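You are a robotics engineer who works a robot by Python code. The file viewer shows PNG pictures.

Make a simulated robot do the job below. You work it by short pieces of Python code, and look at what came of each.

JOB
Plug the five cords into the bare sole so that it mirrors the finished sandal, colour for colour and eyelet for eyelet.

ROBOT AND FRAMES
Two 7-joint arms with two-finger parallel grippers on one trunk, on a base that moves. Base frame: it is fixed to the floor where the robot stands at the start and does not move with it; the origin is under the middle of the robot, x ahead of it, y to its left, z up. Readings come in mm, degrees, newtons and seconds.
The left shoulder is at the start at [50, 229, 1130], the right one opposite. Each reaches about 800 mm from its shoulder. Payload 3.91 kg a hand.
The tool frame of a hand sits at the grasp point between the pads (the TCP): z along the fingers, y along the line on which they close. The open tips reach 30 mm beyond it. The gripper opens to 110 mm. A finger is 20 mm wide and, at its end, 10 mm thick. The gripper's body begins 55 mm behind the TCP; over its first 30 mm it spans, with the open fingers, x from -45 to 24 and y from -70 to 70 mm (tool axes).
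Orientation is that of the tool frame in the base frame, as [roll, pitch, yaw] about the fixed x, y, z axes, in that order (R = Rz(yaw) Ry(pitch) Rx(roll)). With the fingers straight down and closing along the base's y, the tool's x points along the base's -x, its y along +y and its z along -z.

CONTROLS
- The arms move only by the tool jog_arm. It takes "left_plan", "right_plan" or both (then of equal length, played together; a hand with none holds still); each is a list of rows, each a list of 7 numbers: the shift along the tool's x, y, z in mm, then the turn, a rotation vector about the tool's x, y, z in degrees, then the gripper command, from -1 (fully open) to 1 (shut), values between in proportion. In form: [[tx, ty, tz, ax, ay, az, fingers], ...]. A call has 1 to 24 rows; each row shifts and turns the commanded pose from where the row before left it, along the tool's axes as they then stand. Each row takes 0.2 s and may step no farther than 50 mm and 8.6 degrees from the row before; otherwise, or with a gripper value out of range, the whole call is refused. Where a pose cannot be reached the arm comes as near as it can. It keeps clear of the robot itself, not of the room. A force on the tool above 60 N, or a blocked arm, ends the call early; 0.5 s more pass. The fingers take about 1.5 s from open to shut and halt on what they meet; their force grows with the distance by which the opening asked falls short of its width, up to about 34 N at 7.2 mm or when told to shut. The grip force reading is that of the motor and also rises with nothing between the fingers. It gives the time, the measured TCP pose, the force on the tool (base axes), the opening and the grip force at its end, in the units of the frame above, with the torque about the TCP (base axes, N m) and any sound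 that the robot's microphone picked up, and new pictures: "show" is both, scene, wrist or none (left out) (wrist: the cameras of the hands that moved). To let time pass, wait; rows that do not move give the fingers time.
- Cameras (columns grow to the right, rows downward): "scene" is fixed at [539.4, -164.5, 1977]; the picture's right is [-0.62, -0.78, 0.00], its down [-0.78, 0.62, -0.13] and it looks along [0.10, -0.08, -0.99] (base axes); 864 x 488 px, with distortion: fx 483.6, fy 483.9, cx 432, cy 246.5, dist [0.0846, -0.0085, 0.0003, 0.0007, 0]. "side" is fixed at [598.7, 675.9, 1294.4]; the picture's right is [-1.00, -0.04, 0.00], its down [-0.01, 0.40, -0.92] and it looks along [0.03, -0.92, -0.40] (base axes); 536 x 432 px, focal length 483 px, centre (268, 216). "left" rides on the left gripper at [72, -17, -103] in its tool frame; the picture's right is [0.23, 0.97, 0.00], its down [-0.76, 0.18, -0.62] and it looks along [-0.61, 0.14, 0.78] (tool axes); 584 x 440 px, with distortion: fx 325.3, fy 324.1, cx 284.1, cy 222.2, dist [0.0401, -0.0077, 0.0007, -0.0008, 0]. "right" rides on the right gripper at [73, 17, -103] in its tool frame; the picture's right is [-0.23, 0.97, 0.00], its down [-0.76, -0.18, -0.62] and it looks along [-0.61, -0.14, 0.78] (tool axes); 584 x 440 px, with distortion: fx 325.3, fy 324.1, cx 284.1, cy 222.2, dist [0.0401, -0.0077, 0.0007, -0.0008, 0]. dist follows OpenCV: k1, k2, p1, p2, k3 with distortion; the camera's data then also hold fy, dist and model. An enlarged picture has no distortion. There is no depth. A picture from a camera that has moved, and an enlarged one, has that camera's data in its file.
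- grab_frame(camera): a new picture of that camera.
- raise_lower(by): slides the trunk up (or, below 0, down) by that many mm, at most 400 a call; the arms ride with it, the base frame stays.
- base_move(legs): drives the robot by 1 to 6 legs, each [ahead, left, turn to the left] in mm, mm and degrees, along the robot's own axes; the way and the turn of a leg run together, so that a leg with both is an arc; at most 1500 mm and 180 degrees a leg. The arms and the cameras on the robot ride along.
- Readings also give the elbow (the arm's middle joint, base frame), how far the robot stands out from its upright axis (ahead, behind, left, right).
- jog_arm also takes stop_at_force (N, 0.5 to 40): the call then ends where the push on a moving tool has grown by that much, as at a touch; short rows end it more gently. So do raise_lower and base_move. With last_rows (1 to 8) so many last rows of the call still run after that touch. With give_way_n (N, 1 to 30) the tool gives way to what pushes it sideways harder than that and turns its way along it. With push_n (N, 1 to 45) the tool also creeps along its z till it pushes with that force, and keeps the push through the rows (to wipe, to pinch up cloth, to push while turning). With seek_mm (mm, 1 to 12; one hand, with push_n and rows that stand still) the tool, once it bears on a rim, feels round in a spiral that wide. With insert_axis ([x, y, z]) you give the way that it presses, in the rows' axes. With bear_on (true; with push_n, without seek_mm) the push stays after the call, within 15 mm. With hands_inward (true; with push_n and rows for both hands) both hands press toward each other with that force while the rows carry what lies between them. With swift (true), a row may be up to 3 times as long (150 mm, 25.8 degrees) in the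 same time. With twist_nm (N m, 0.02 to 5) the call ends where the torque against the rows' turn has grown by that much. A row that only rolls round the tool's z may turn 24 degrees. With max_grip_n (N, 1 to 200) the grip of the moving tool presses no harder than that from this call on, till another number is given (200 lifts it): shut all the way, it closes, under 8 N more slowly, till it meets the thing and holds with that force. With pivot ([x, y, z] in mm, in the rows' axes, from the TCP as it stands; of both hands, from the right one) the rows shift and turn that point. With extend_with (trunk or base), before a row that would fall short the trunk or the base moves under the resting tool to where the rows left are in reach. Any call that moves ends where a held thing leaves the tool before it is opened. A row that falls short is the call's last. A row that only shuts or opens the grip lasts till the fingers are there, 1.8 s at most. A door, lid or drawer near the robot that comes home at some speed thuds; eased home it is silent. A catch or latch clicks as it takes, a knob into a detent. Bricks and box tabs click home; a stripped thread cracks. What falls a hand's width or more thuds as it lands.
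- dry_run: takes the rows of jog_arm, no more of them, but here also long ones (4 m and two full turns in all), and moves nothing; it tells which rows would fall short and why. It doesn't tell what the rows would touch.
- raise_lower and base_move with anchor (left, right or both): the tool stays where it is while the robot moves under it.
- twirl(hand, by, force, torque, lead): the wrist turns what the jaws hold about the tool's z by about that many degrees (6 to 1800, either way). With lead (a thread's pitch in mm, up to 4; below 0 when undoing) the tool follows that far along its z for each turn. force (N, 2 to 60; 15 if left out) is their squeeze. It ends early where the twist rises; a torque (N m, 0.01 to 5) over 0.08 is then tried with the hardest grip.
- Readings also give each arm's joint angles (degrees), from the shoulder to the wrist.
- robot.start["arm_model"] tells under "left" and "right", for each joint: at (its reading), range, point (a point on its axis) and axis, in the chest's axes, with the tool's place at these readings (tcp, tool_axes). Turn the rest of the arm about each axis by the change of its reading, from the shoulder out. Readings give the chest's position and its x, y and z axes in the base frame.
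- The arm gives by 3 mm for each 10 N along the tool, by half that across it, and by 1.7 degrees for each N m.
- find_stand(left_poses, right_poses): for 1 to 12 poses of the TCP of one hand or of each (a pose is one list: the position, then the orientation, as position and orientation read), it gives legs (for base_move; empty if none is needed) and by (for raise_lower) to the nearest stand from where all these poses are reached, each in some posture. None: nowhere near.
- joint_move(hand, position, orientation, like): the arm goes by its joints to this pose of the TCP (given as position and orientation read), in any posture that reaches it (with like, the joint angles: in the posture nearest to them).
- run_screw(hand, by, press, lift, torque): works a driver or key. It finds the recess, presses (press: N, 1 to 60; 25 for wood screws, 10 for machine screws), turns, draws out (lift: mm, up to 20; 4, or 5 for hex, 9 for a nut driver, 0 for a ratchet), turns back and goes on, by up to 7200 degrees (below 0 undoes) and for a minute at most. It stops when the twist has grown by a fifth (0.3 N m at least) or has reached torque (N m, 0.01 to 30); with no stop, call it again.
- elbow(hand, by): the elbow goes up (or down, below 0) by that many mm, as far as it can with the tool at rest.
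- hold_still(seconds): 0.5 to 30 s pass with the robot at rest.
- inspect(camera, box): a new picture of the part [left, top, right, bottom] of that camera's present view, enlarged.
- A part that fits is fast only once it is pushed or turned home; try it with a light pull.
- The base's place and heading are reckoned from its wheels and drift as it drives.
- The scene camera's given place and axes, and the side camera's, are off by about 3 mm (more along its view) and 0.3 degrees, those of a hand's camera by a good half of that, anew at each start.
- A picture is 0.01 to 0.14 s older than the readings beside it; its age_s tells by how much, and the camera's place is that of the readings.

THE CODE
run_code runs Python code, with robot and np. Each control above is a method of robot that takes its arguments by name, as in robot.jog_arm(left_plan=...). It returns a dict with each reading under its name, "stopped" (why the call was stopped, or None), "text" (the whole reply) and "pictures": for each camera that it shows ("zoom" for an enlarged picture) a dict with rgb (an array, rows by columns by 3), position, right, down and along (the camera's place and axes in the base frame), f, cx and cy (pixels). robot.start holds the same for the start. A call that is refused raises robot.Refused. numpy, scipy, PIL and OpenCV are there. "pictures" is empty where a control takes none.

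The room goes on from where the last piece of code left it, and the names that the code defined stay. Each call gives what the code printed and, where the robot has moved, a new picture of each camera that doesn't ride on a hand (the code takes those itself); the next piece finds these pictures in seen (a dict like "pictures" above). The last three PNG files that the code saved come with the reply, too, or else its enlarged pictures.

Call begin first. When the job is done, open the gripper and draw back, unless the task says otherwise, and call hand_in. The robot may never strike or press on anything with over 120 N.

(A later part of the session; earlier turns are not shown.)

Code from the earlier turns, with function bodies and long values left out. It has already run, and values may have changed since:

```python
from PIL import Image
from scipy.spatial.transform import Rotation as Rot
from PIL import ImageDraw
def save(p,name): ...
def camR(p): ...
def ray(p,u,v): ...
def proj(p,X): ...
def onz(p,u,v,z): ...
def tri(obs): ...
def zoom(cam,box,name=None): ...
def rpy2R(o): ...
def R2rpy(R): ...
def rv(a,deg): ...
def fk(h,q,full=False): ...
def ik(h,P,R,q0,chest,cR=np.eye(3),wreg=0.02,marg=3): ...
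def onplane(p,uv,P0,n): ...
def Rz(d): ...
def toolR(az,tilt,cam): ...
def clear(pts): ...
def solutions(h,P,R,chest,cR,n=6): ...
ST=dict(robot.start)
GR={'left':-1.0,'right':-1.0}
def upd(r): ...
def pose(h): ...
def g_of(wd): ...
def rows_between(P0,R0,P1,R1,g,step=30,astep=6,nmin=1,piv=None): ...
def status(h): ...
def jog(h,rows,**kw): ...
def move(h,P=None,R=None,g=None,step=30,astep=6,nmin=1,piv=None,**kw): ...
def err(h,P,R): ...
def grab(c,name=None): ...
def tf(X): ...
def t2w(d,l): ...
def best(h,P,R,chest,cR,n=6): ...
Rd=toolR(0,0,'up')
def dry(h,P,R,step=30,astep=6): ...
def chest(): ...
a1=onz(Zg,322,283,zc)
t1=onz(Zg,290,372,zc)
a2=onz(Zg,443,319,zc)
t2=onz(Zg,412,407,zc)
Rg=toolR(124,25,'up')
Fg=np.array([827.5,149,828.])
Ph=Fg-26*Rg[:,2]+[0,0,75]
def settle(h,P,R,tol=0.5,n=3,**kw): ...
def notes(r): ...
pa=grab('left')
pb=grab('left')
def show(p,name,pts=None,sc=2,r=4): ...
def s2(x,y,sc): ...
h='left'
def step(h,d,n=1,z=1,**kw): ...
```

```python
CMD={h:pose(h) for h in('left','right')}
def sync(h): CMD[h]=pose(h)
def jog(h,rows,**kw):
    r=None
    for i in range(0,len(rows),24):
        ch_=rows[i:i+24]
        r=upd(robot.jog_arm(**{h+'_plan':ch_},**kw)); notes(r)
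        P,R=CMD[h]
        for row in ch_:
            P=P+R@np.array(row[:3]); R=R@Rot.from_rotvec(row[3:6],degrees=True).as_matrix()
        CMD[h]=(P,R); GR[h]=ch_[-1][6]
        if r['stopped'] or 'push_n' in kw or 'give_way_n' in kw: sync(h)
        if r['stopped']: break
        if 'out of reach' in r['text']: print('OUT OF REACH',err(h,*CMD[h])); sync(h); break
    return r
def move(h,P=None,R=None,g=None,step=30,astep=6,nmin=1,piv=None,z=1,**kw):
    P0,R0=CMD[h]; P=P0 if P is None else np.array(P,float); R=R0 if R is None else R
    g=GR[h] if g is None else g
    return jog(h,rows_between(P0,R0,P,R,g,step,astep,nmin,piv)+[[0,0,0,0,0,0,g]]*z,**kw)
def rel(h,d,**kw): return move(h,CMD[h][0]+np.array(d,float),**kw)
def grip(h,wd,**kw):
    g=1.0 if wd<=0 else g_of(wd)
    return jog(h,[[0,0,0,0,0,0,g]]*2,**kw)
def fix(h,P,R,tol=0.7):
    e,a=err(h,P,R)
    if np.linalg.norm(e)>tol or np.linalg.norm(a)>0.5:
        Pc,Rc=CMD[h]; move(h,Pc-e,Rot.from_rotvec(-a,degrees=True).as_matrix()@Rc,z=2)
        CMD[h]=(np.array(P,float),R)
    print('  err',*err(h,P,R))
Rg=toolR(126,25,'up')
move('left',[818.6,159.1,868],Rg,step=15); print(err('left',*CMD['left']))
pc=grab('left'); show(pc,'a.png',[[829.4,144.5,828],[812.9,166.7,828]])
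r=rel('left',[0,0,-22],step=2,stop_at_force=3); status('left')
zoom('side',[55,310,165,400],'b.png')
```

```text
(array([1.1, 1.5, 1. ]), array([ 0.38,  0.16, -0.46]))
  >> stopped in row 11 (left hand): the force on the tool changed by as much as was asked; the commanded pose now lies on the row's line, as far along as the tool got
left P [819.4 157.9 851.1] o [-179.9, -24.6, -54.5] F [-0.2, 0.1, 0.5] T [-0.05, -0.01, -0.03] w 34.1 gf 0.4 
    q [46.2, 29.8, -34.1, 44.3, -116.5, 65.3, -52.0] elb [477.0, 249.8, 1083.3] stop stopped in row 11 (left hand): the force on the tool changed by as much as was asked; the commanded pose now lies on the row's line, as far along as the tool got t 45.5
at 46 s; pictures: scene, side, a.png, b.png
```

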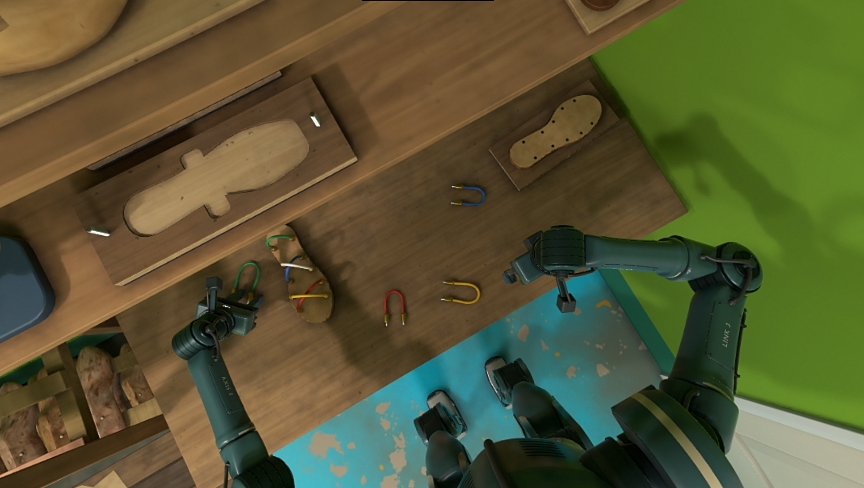

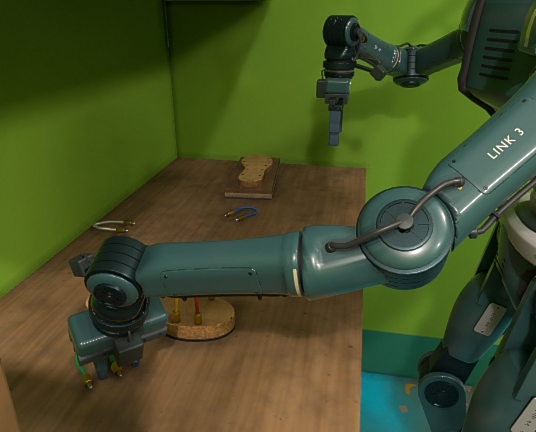

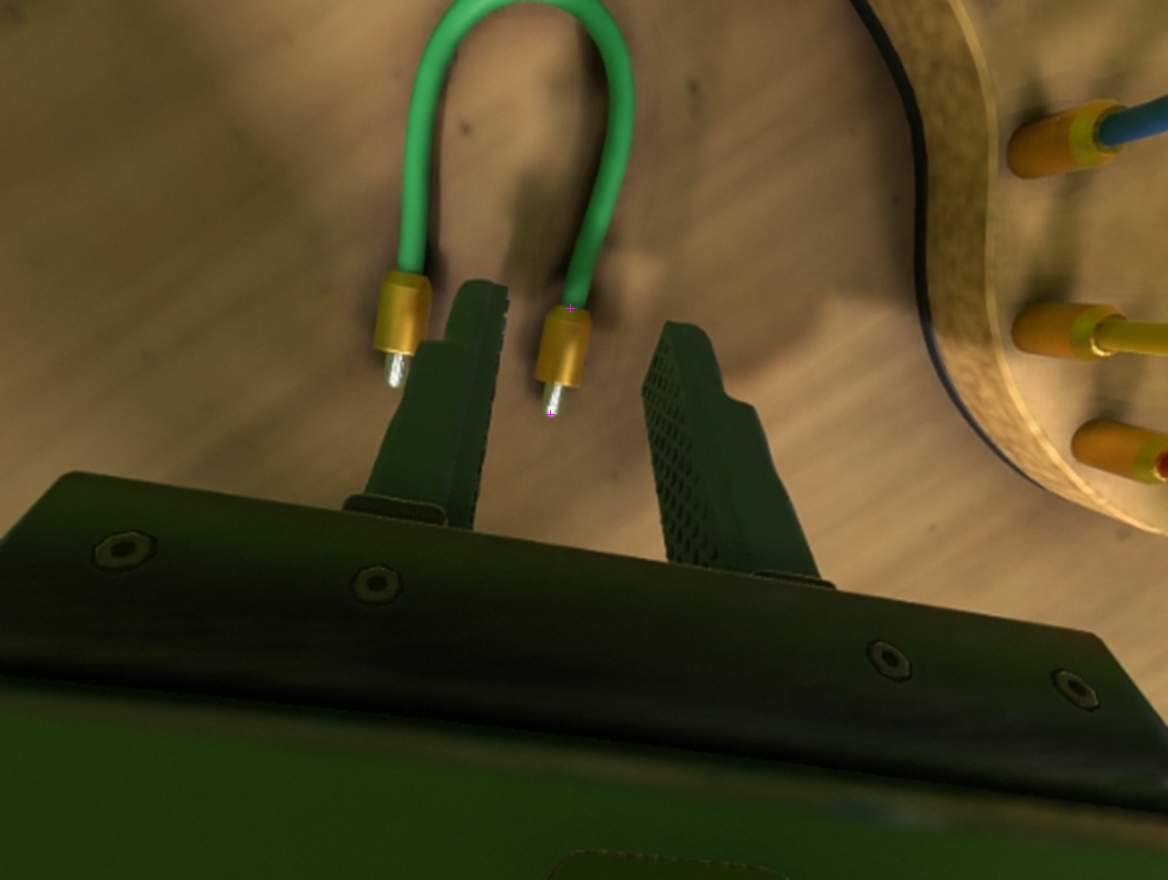

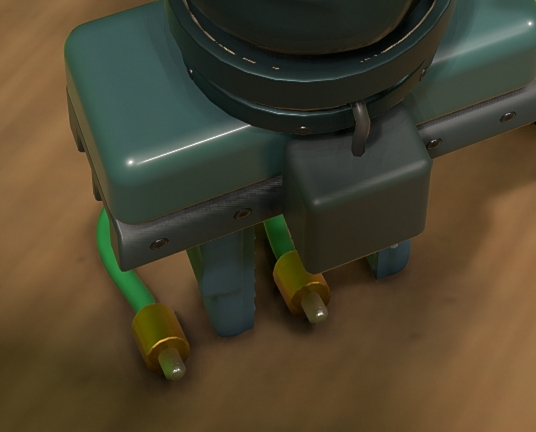

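```python
rel('left',[0,0,0.8]); grip('left',0); status('left')
show(grab('left'),'a.png',sc=1.5)
rel('left',[0,0,70],step=10,z=3); status('left')
show(grab('left'),'b.png',sc=1.5)
zoom('side',[20,260,190,400],'c.png')
```

```text
left P [819.5 157.9 851.2] o [-179.9, -24.6, -54.5] F [0.8, 0.2, 0.0] T [0.02, -0.02, -0.03] w 10.5 gf 34.3 
    q [46.2, 29.8, -34.1, 44.4, -116.5, 65.4, -52.0] elb [477.0, 249.8, 1083.3] stop None t 47.0
left P [820.5 157.6 922.5] o [-179.9, -24.6, -54.5] F [-0.5, 0.2, 0.4] T [0.01, 0.02, -0.01] w 10.5 gf 33.8 
    q [48.0, 35.2, -34.3, 56.9, -115.8, 73.6, -43.5] elb [478.3, 275.2, 1099.9] stop None t 49.1
at 49 s; pictures: scene, side, a.png, b.png, c.png
```

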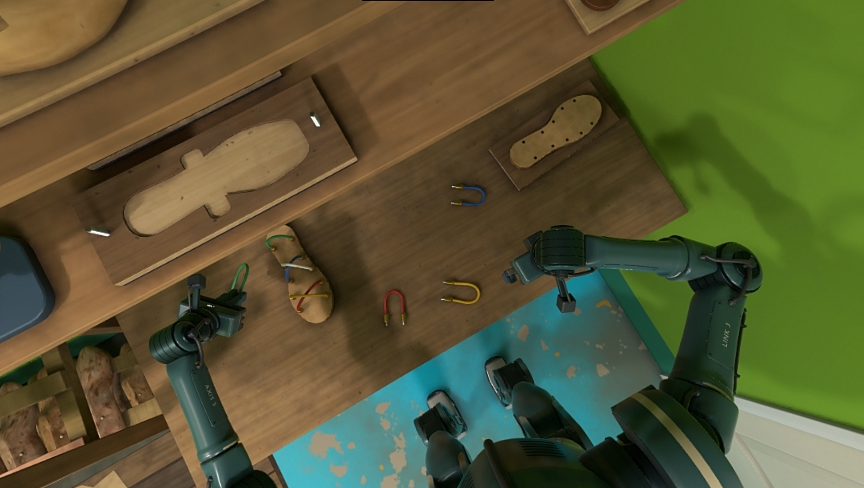

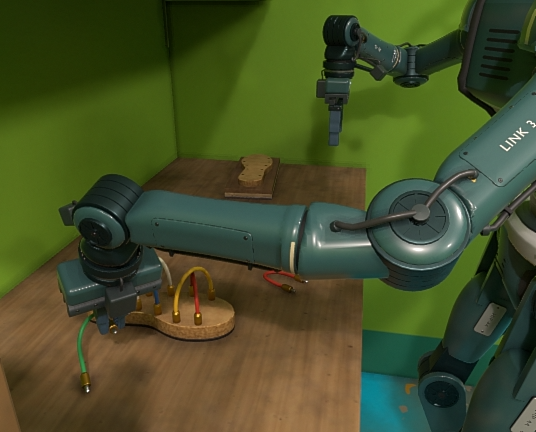

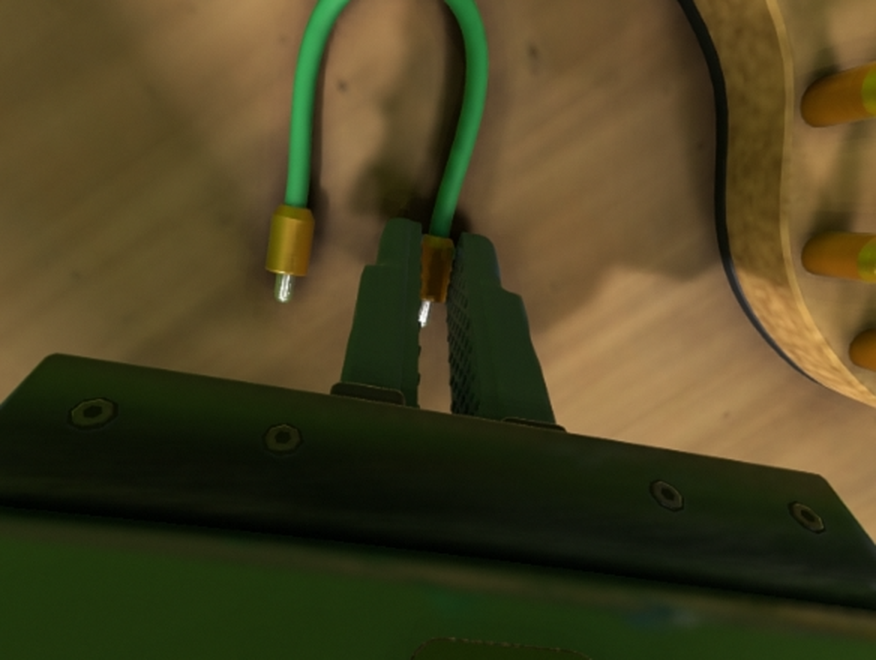

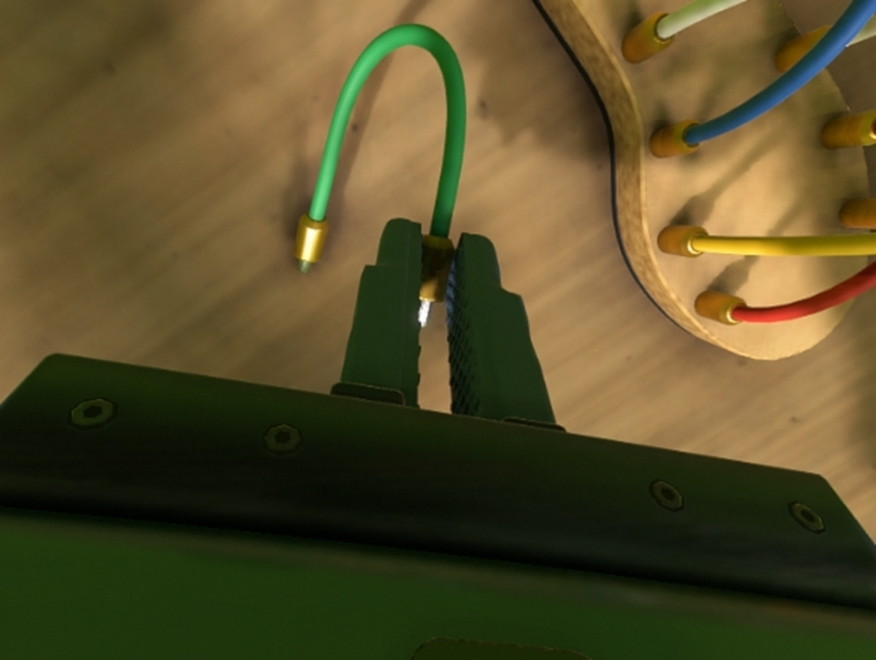

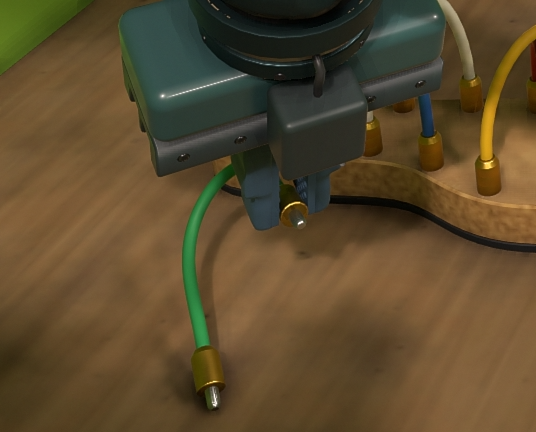

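```python
rel('left',[-20,20,70],step=15,z=3)
zoom('side',[20,220,210,400],'a.png'); show(grab('left'),'b.png',sc=1.5)
Rg2=toolR(105,25,'up')
move('left',[640,160,1010],Rg,step=25)
dry('left',[650,-190,1000],Rg2)
move('left',[650,-190,1000],Rg2,step=25,z=3); status('left')
zoom('side',[160,120,340,300],'c.png')
```

```text
dry: every row is in reach
left P [ 647.8 -189.5 1000.6] o [-179.7, -25.3, -75.0] F [-0.3, 0.5, -0.3] T [0.03, -0.01, -0.02] w 10.5 gf 34.0 
    q [50.7, 10.5, -53.0, 89.3, -129.0, 86.4, -8.0] elb [499.8, 144.0, 1075.9] stop None t 58.1
at 59 s; pictures: scene, side, a.png, b.png, c.png
```

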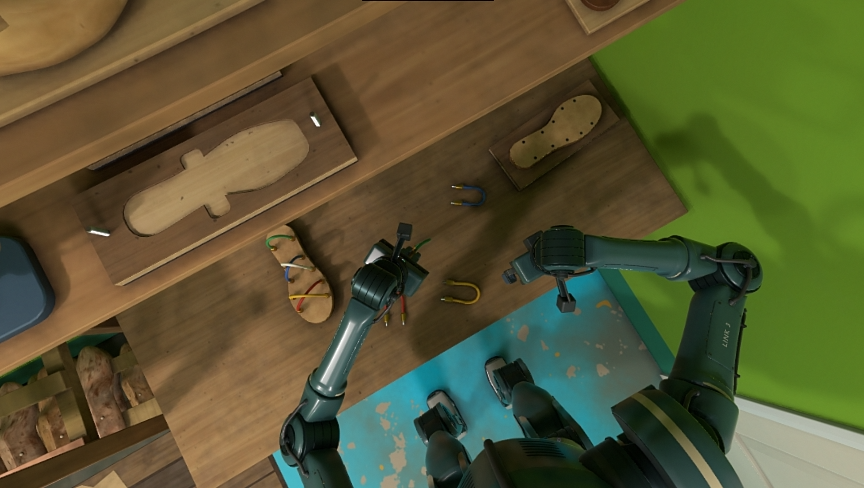

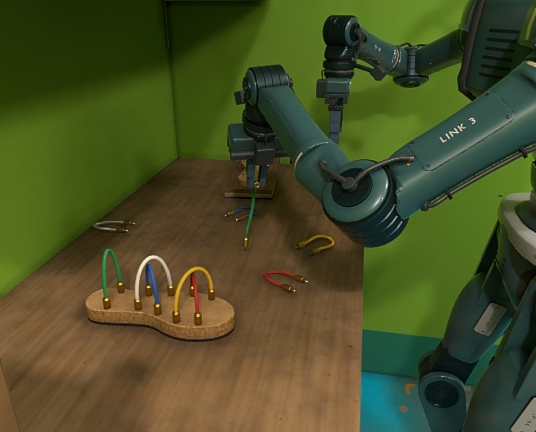

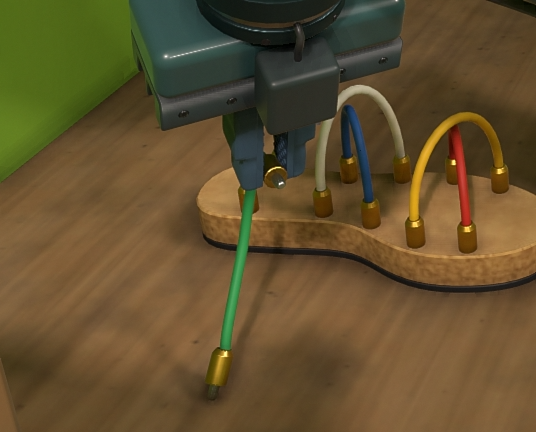

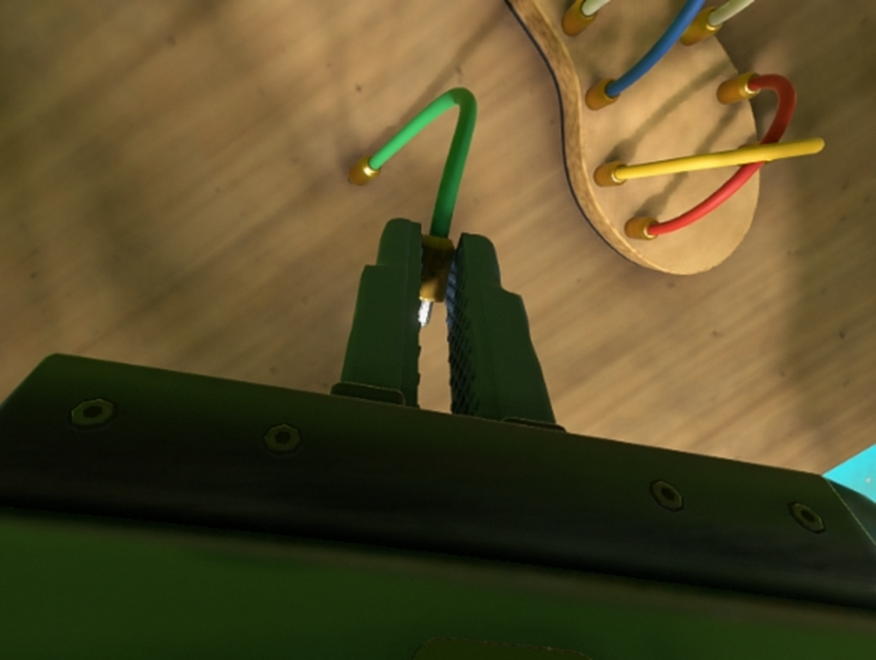

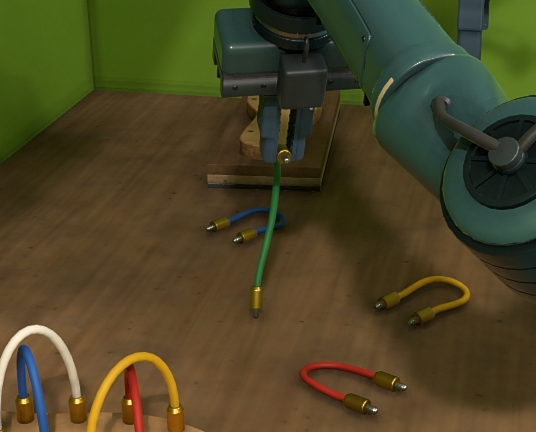

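```python
move('left',[690,-185,965],Rg2,step=15)
move('left',[672,-205,900],Rg2,step=8,z=2)
zoom('side',[180,170,320,290],'a.png')
move('left',[668,-210,858],Rg2,step=8)
rel('left',[0,0,-9],step=2,stop_at_force=2.5); status('left')
show(grab('left'),'b.png',sc=1.5)
```

```text
>> stopped in row 4 (left hand): the force on the tool changed by as much as was asked; the commanded pose now lies on the row's line, as far along as the tool got
left P [ 667.6 -208.8  857.2] o [-179.6, -25.2, -75.0] F [-0.8, 0.4, 0.2] T [0.0, 0.02, 0.01] w 10.5 gf 33.8 
    q [43.4, 4.1, -57.0, 66.0, -134.6, 66.4, -20.2] elb [468.6, 111.6, 1040.5] stop stopped in row 4 (left hand): the force on the tool changed by as much as was asked; the commanded pose now lies on the row's line, as far along as the tool got t 67.2
at 67 s; pictures: scene, side, a.png, b.png
```

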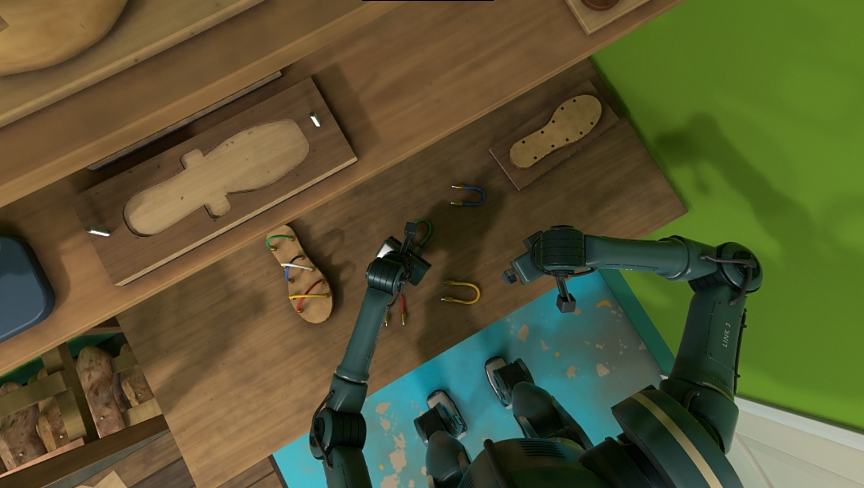

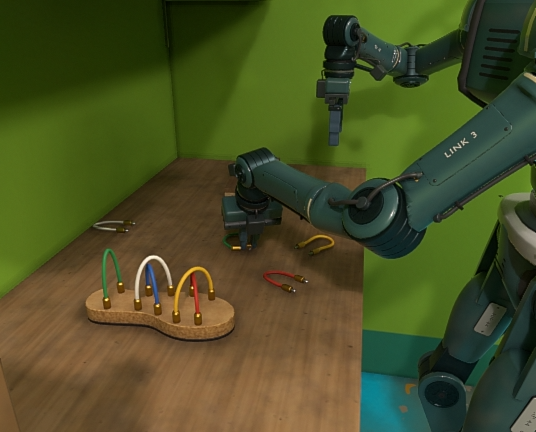

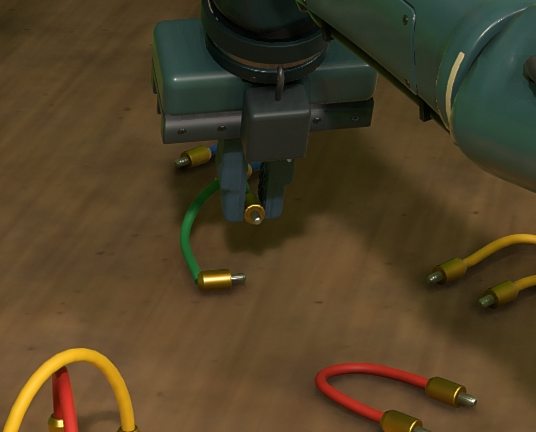

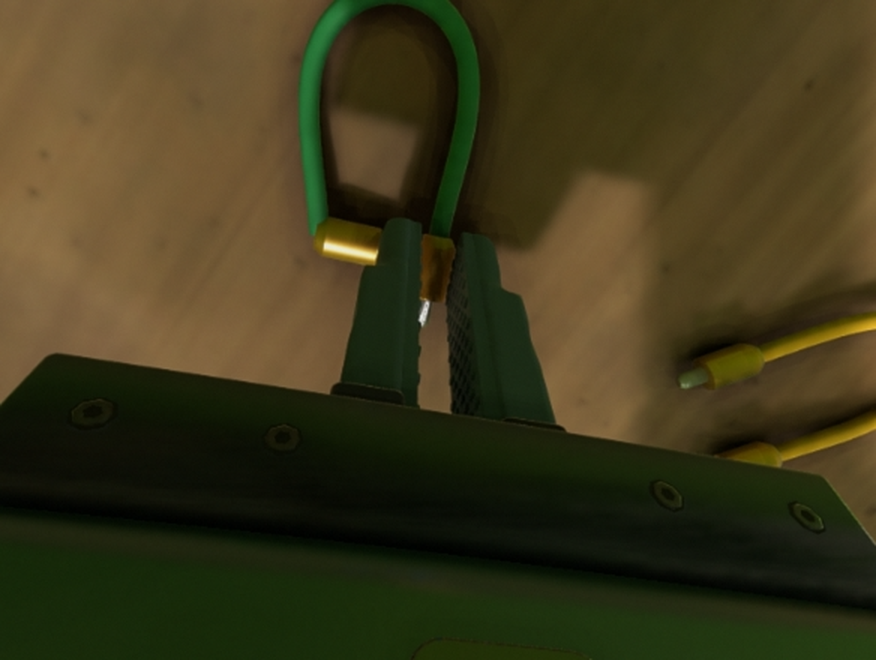

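```python
rel('left',[0,0,14],step=5)
show(grab('left'),'a.png',sc=1.5)
rel('left',[5,-45,0],step=5,z=2); status('left')
show(grab('left'),'b.png',sc=1.5)
zoom('side',[190,180,300,280],'c.png')
```

```text
left P [ 673.6 -255.4  870.8] o [-179.6, -25.2, -74.9] F [-0.7, -0.1, 0.3] T [0.02, -0.01, -0.02] w 10.5 gf 34.0 
    q [47.9, -3.8, -58.0, 56.3, -134.6, 65.3, -19.8] elb [476.7, 67.3, 1061.3] stop None t 71.0
at 72 s; pictures: scene, side, a.png, b.png, c.png
```

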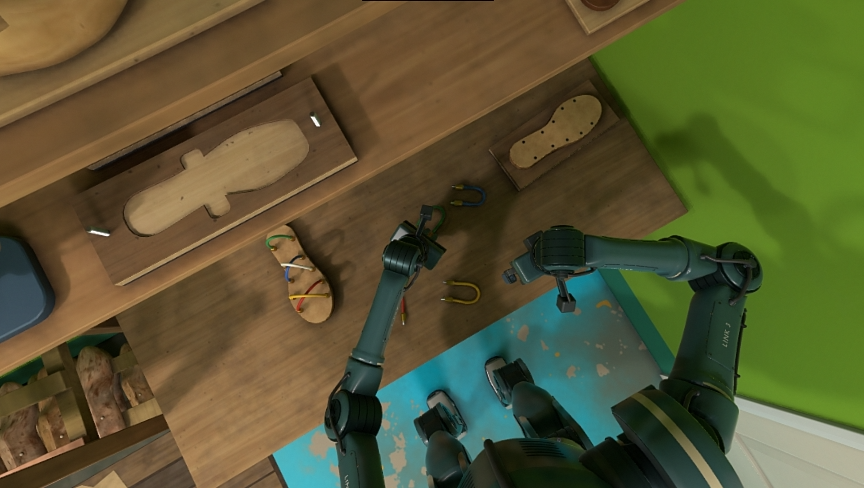

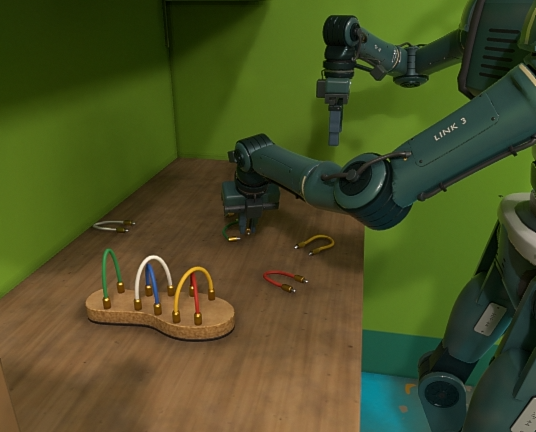

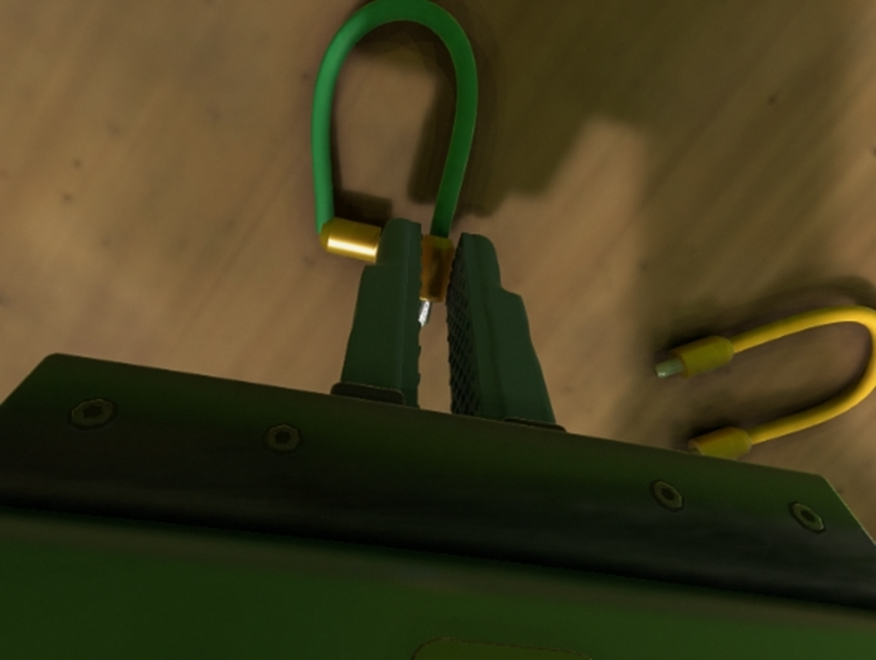

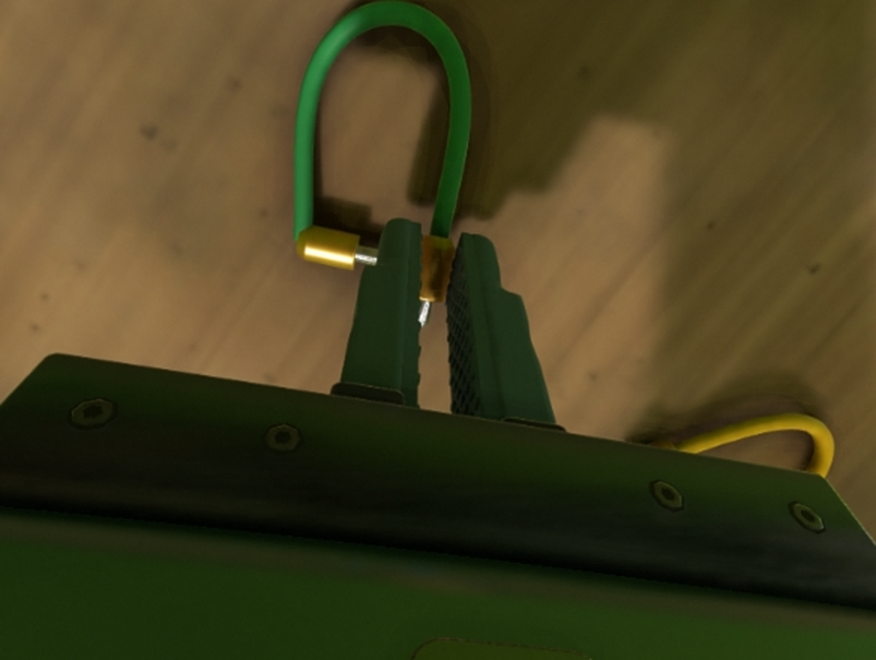

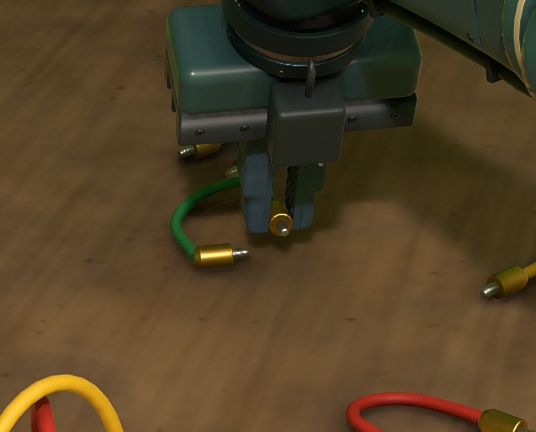

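```python
move('left',[675,-185,968],Rg2,step=12,z=4)
pa=grab('left'); za=zoom('side',[190,170,300,280],'a.png'); show(pa,'b.png',sc=1.5)
move('left',[675,-187,955],Rg2,step=5)
move('left',[674,-222,930],Rg2,step=6)
move('left',[672,-230,880],Rg2,step=6,z=2)
show(grab('left'),'c.png',sc=1.5)
```

```text
at 81 s; pictures: scene, side, a.png, b.png, c.png
```

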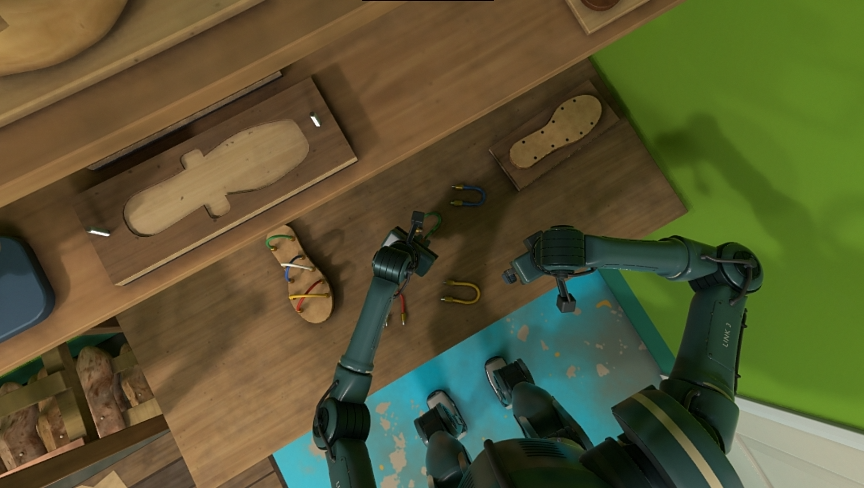

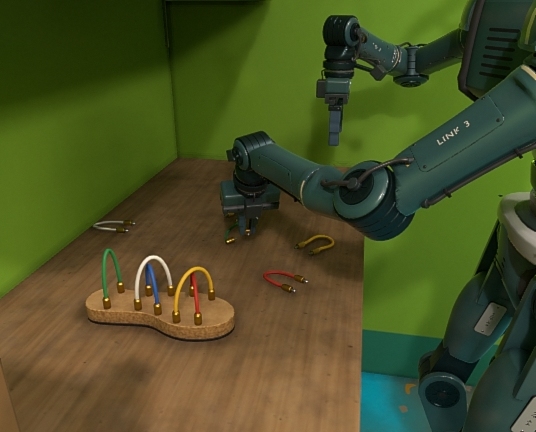

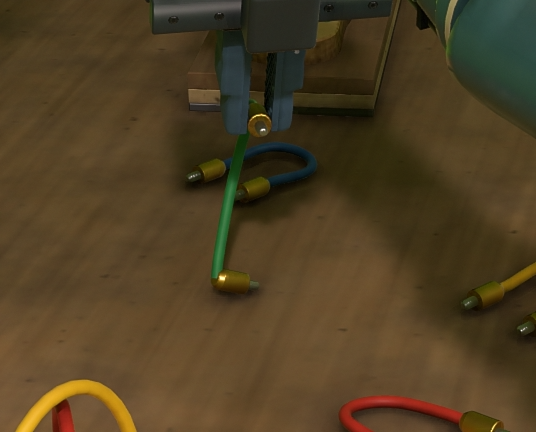

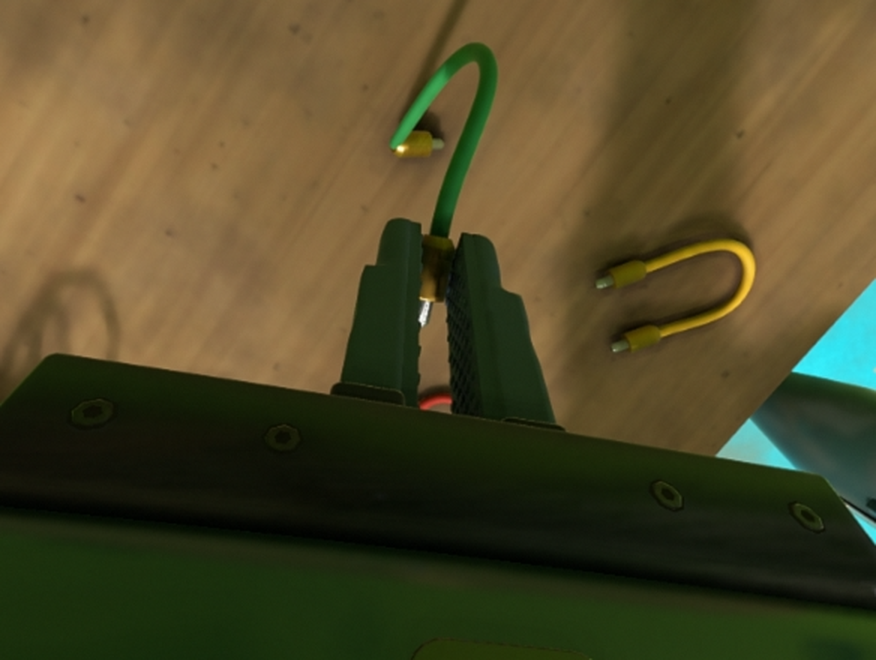

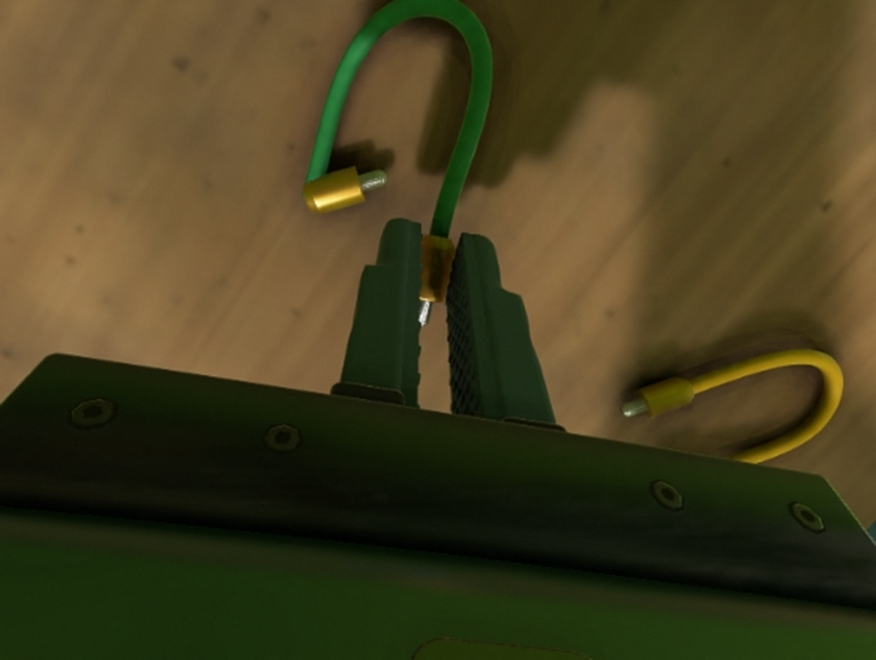

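```python
move('left',[675,-175,1025],Rg2,step=12,z=6); status('left')
pa=grab('left'); za=zoom('side',[190,150,320,280],'a.png'); show(pa,'b.png',sc=2)
```

```text
left P [ 676.3 -177.  1026.1] o [179.9, -24.7, -75.0] F [0.1, -0.3, 0.3] T [0.03, 0.01, 0.02] w 10.5 gf 34.7 
    q [54.3, 10.3, -49.7, 85.0, -126.1, 89.1, -12.1] elb [507.4, 139.9, 1093.9] stop None t 84.9
at 86 s; pictures: scene, side, a.png, b.png
```

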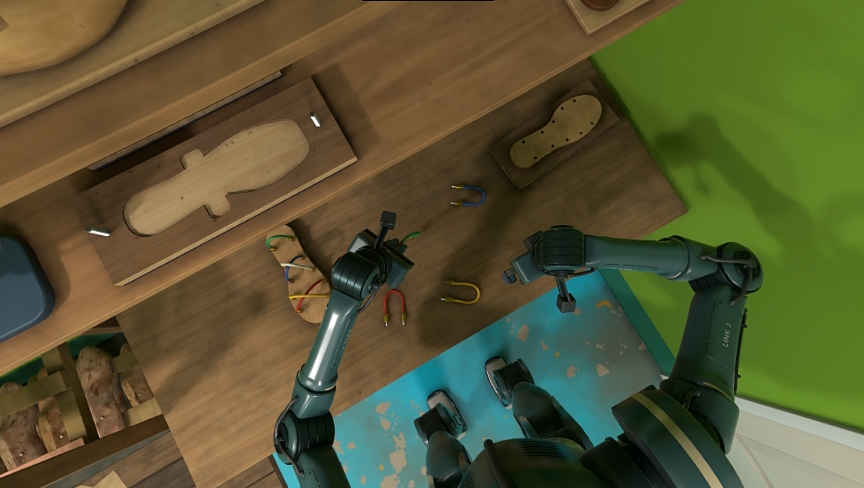

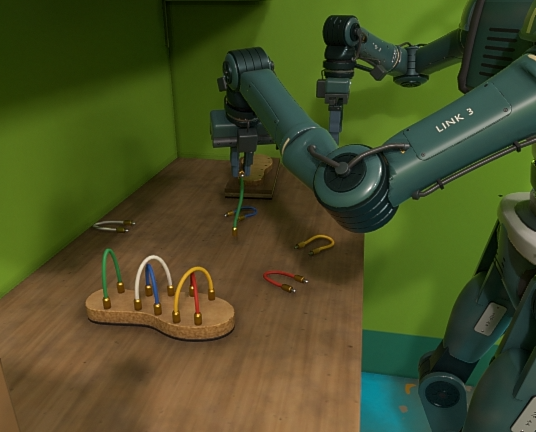

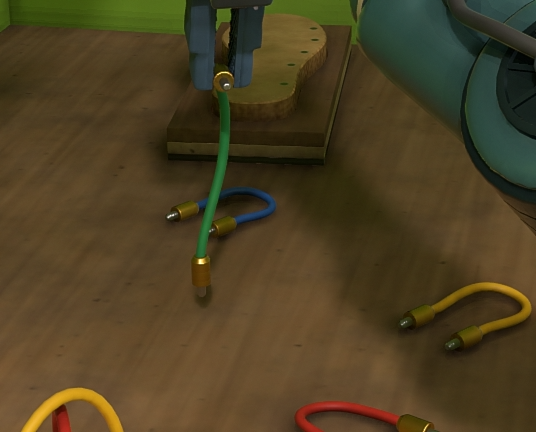

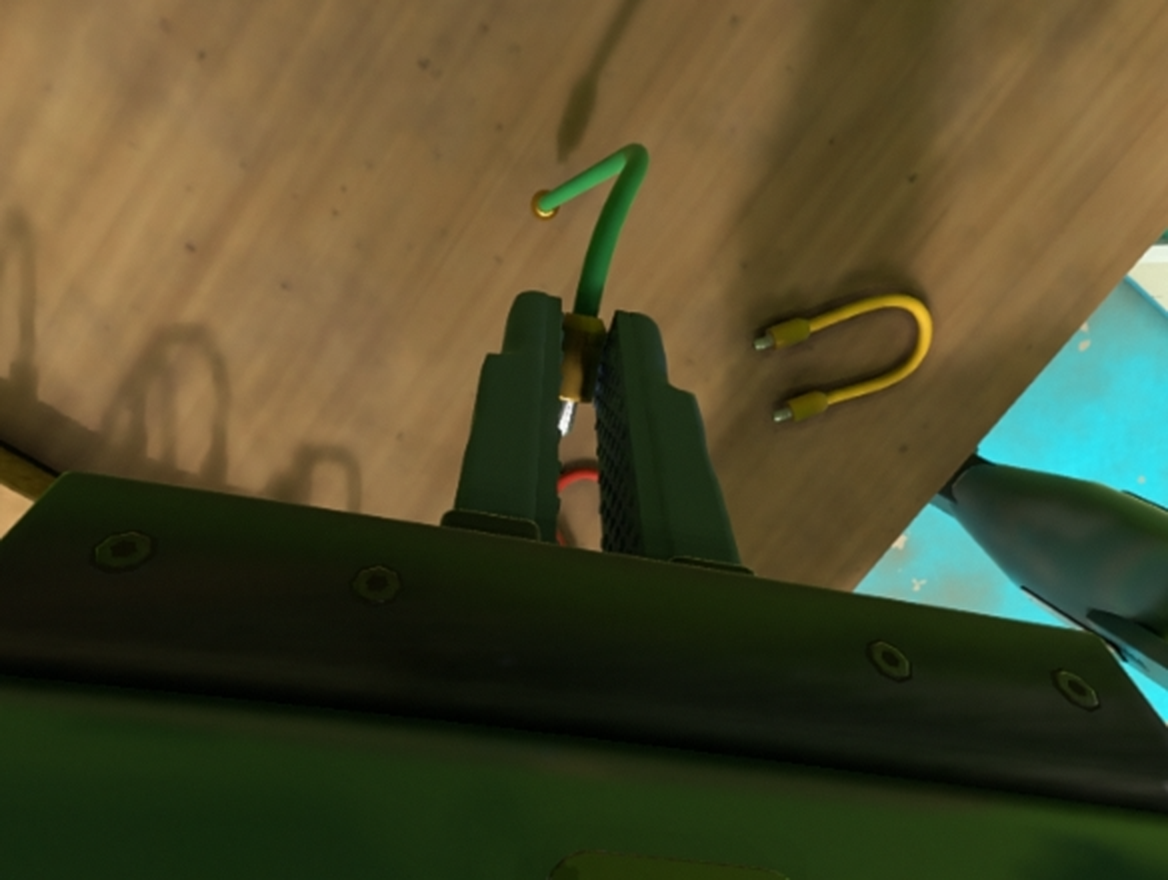

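```python
X,e=tri([(za,201,257),(pa,*s2(545,203,2))]); print('tail top',X,e, 'root top',tri([(za,224,76),(pa,*s2(587,316,2))]))
ztouch=1026-(X[2]-30-820); print(ztouch)
move('left',[675,-175,ztouch+2],Rg2,step=6,z=2)
move('left',[675,-183,ztouch-4],Rg2,step=3,z=0)
move('left',[672,-225,ztouch-30],Rg2,step=5,z=1)
show(grab('left'),'a.png',sc=1.5)
```

```text
tail top [ 697.53 -228.01  871.05] [2.1, 2.1] root top (array([ 678.61, -195.2 , 1000.89]), [1.02, 1.02])
1004.9511128713076
at 94 s; pictures: scene, side, a.png
```

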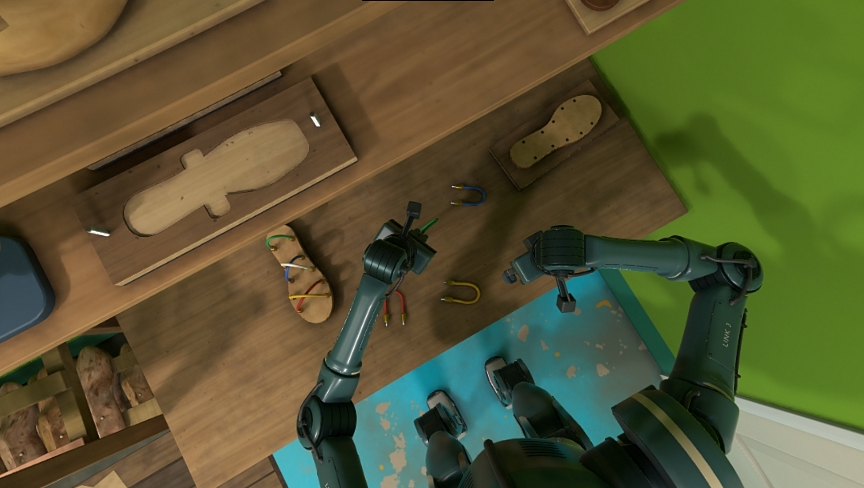

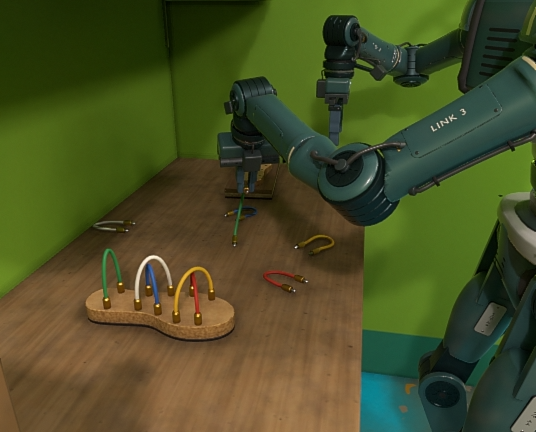

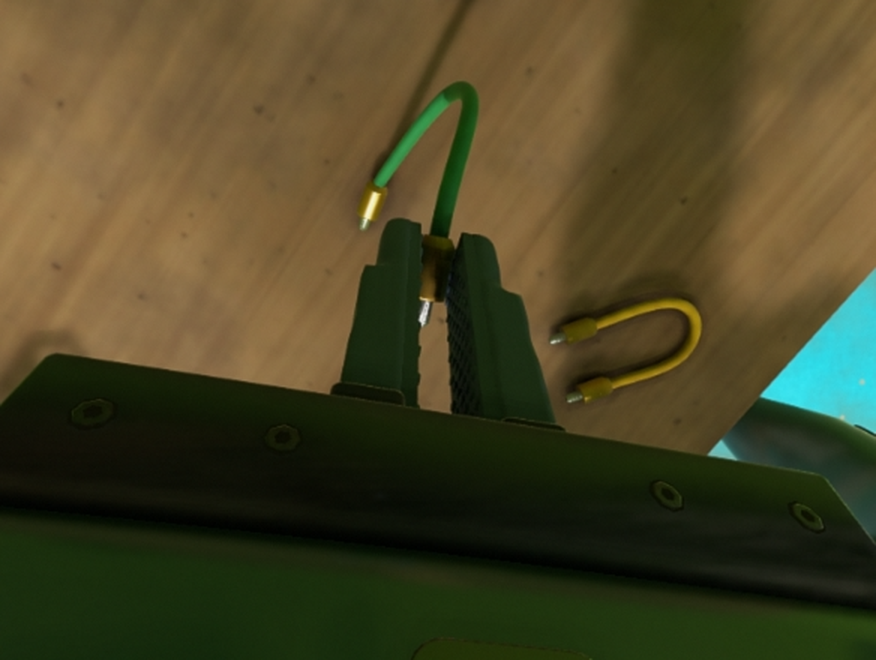

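```python
pa=grab('left'); T=onz(pa,*s2(379,186,1.5),826.5); print(T)
tgt=T[:2]+40*np.array([np.cos(np.radians(195)),np.sin(np.radians(195))])+18*np.array([np.cos(np.radians(105)),np.sin(np.radians(105))]); print(tgt)
move('left',[*tgt,905],Rg2,step=8,z=0); move('left',[*tgt,860],Rg2,step=6,z=1)
show(grab('left'),'a.png',sc=1.5)
rel('left',[0,0,-10],step=2,stop_at_force=2.5); status('left')
grip('left',28); rel('left',[0,0,50],step=10)
show(grab('left'),'b.png',sc=1.5)
```

```text
[ 698.66 -254.75  826.5 ]
[ 655.36 -247.72]
  >> stopped in row 6 (left hand): the force on the tool changed by as much as was asked; the commanded pose now lies on the row's line, as far along as the tool got
left P [ 654.9 -250.1  851.3] o [179.9, -24.6, -74.9] F [-0.9, -0.7, 0.8] T [0.01, -0.03, -0.04] w 10.5 gf 33.7 
    q [45.2, -2.2, -60.0, 59.2, -135.4, 64.3, -18.2] elb [467.9, 77.5, 1052.7] stop stopped in row 6 (left hand): the force on the tool changed by as much as was asked; the commanded pose now lies on the row's line, as far along as the tool got t 100.6
at 103 s; pictures: scene, side, a.png, b.png
```

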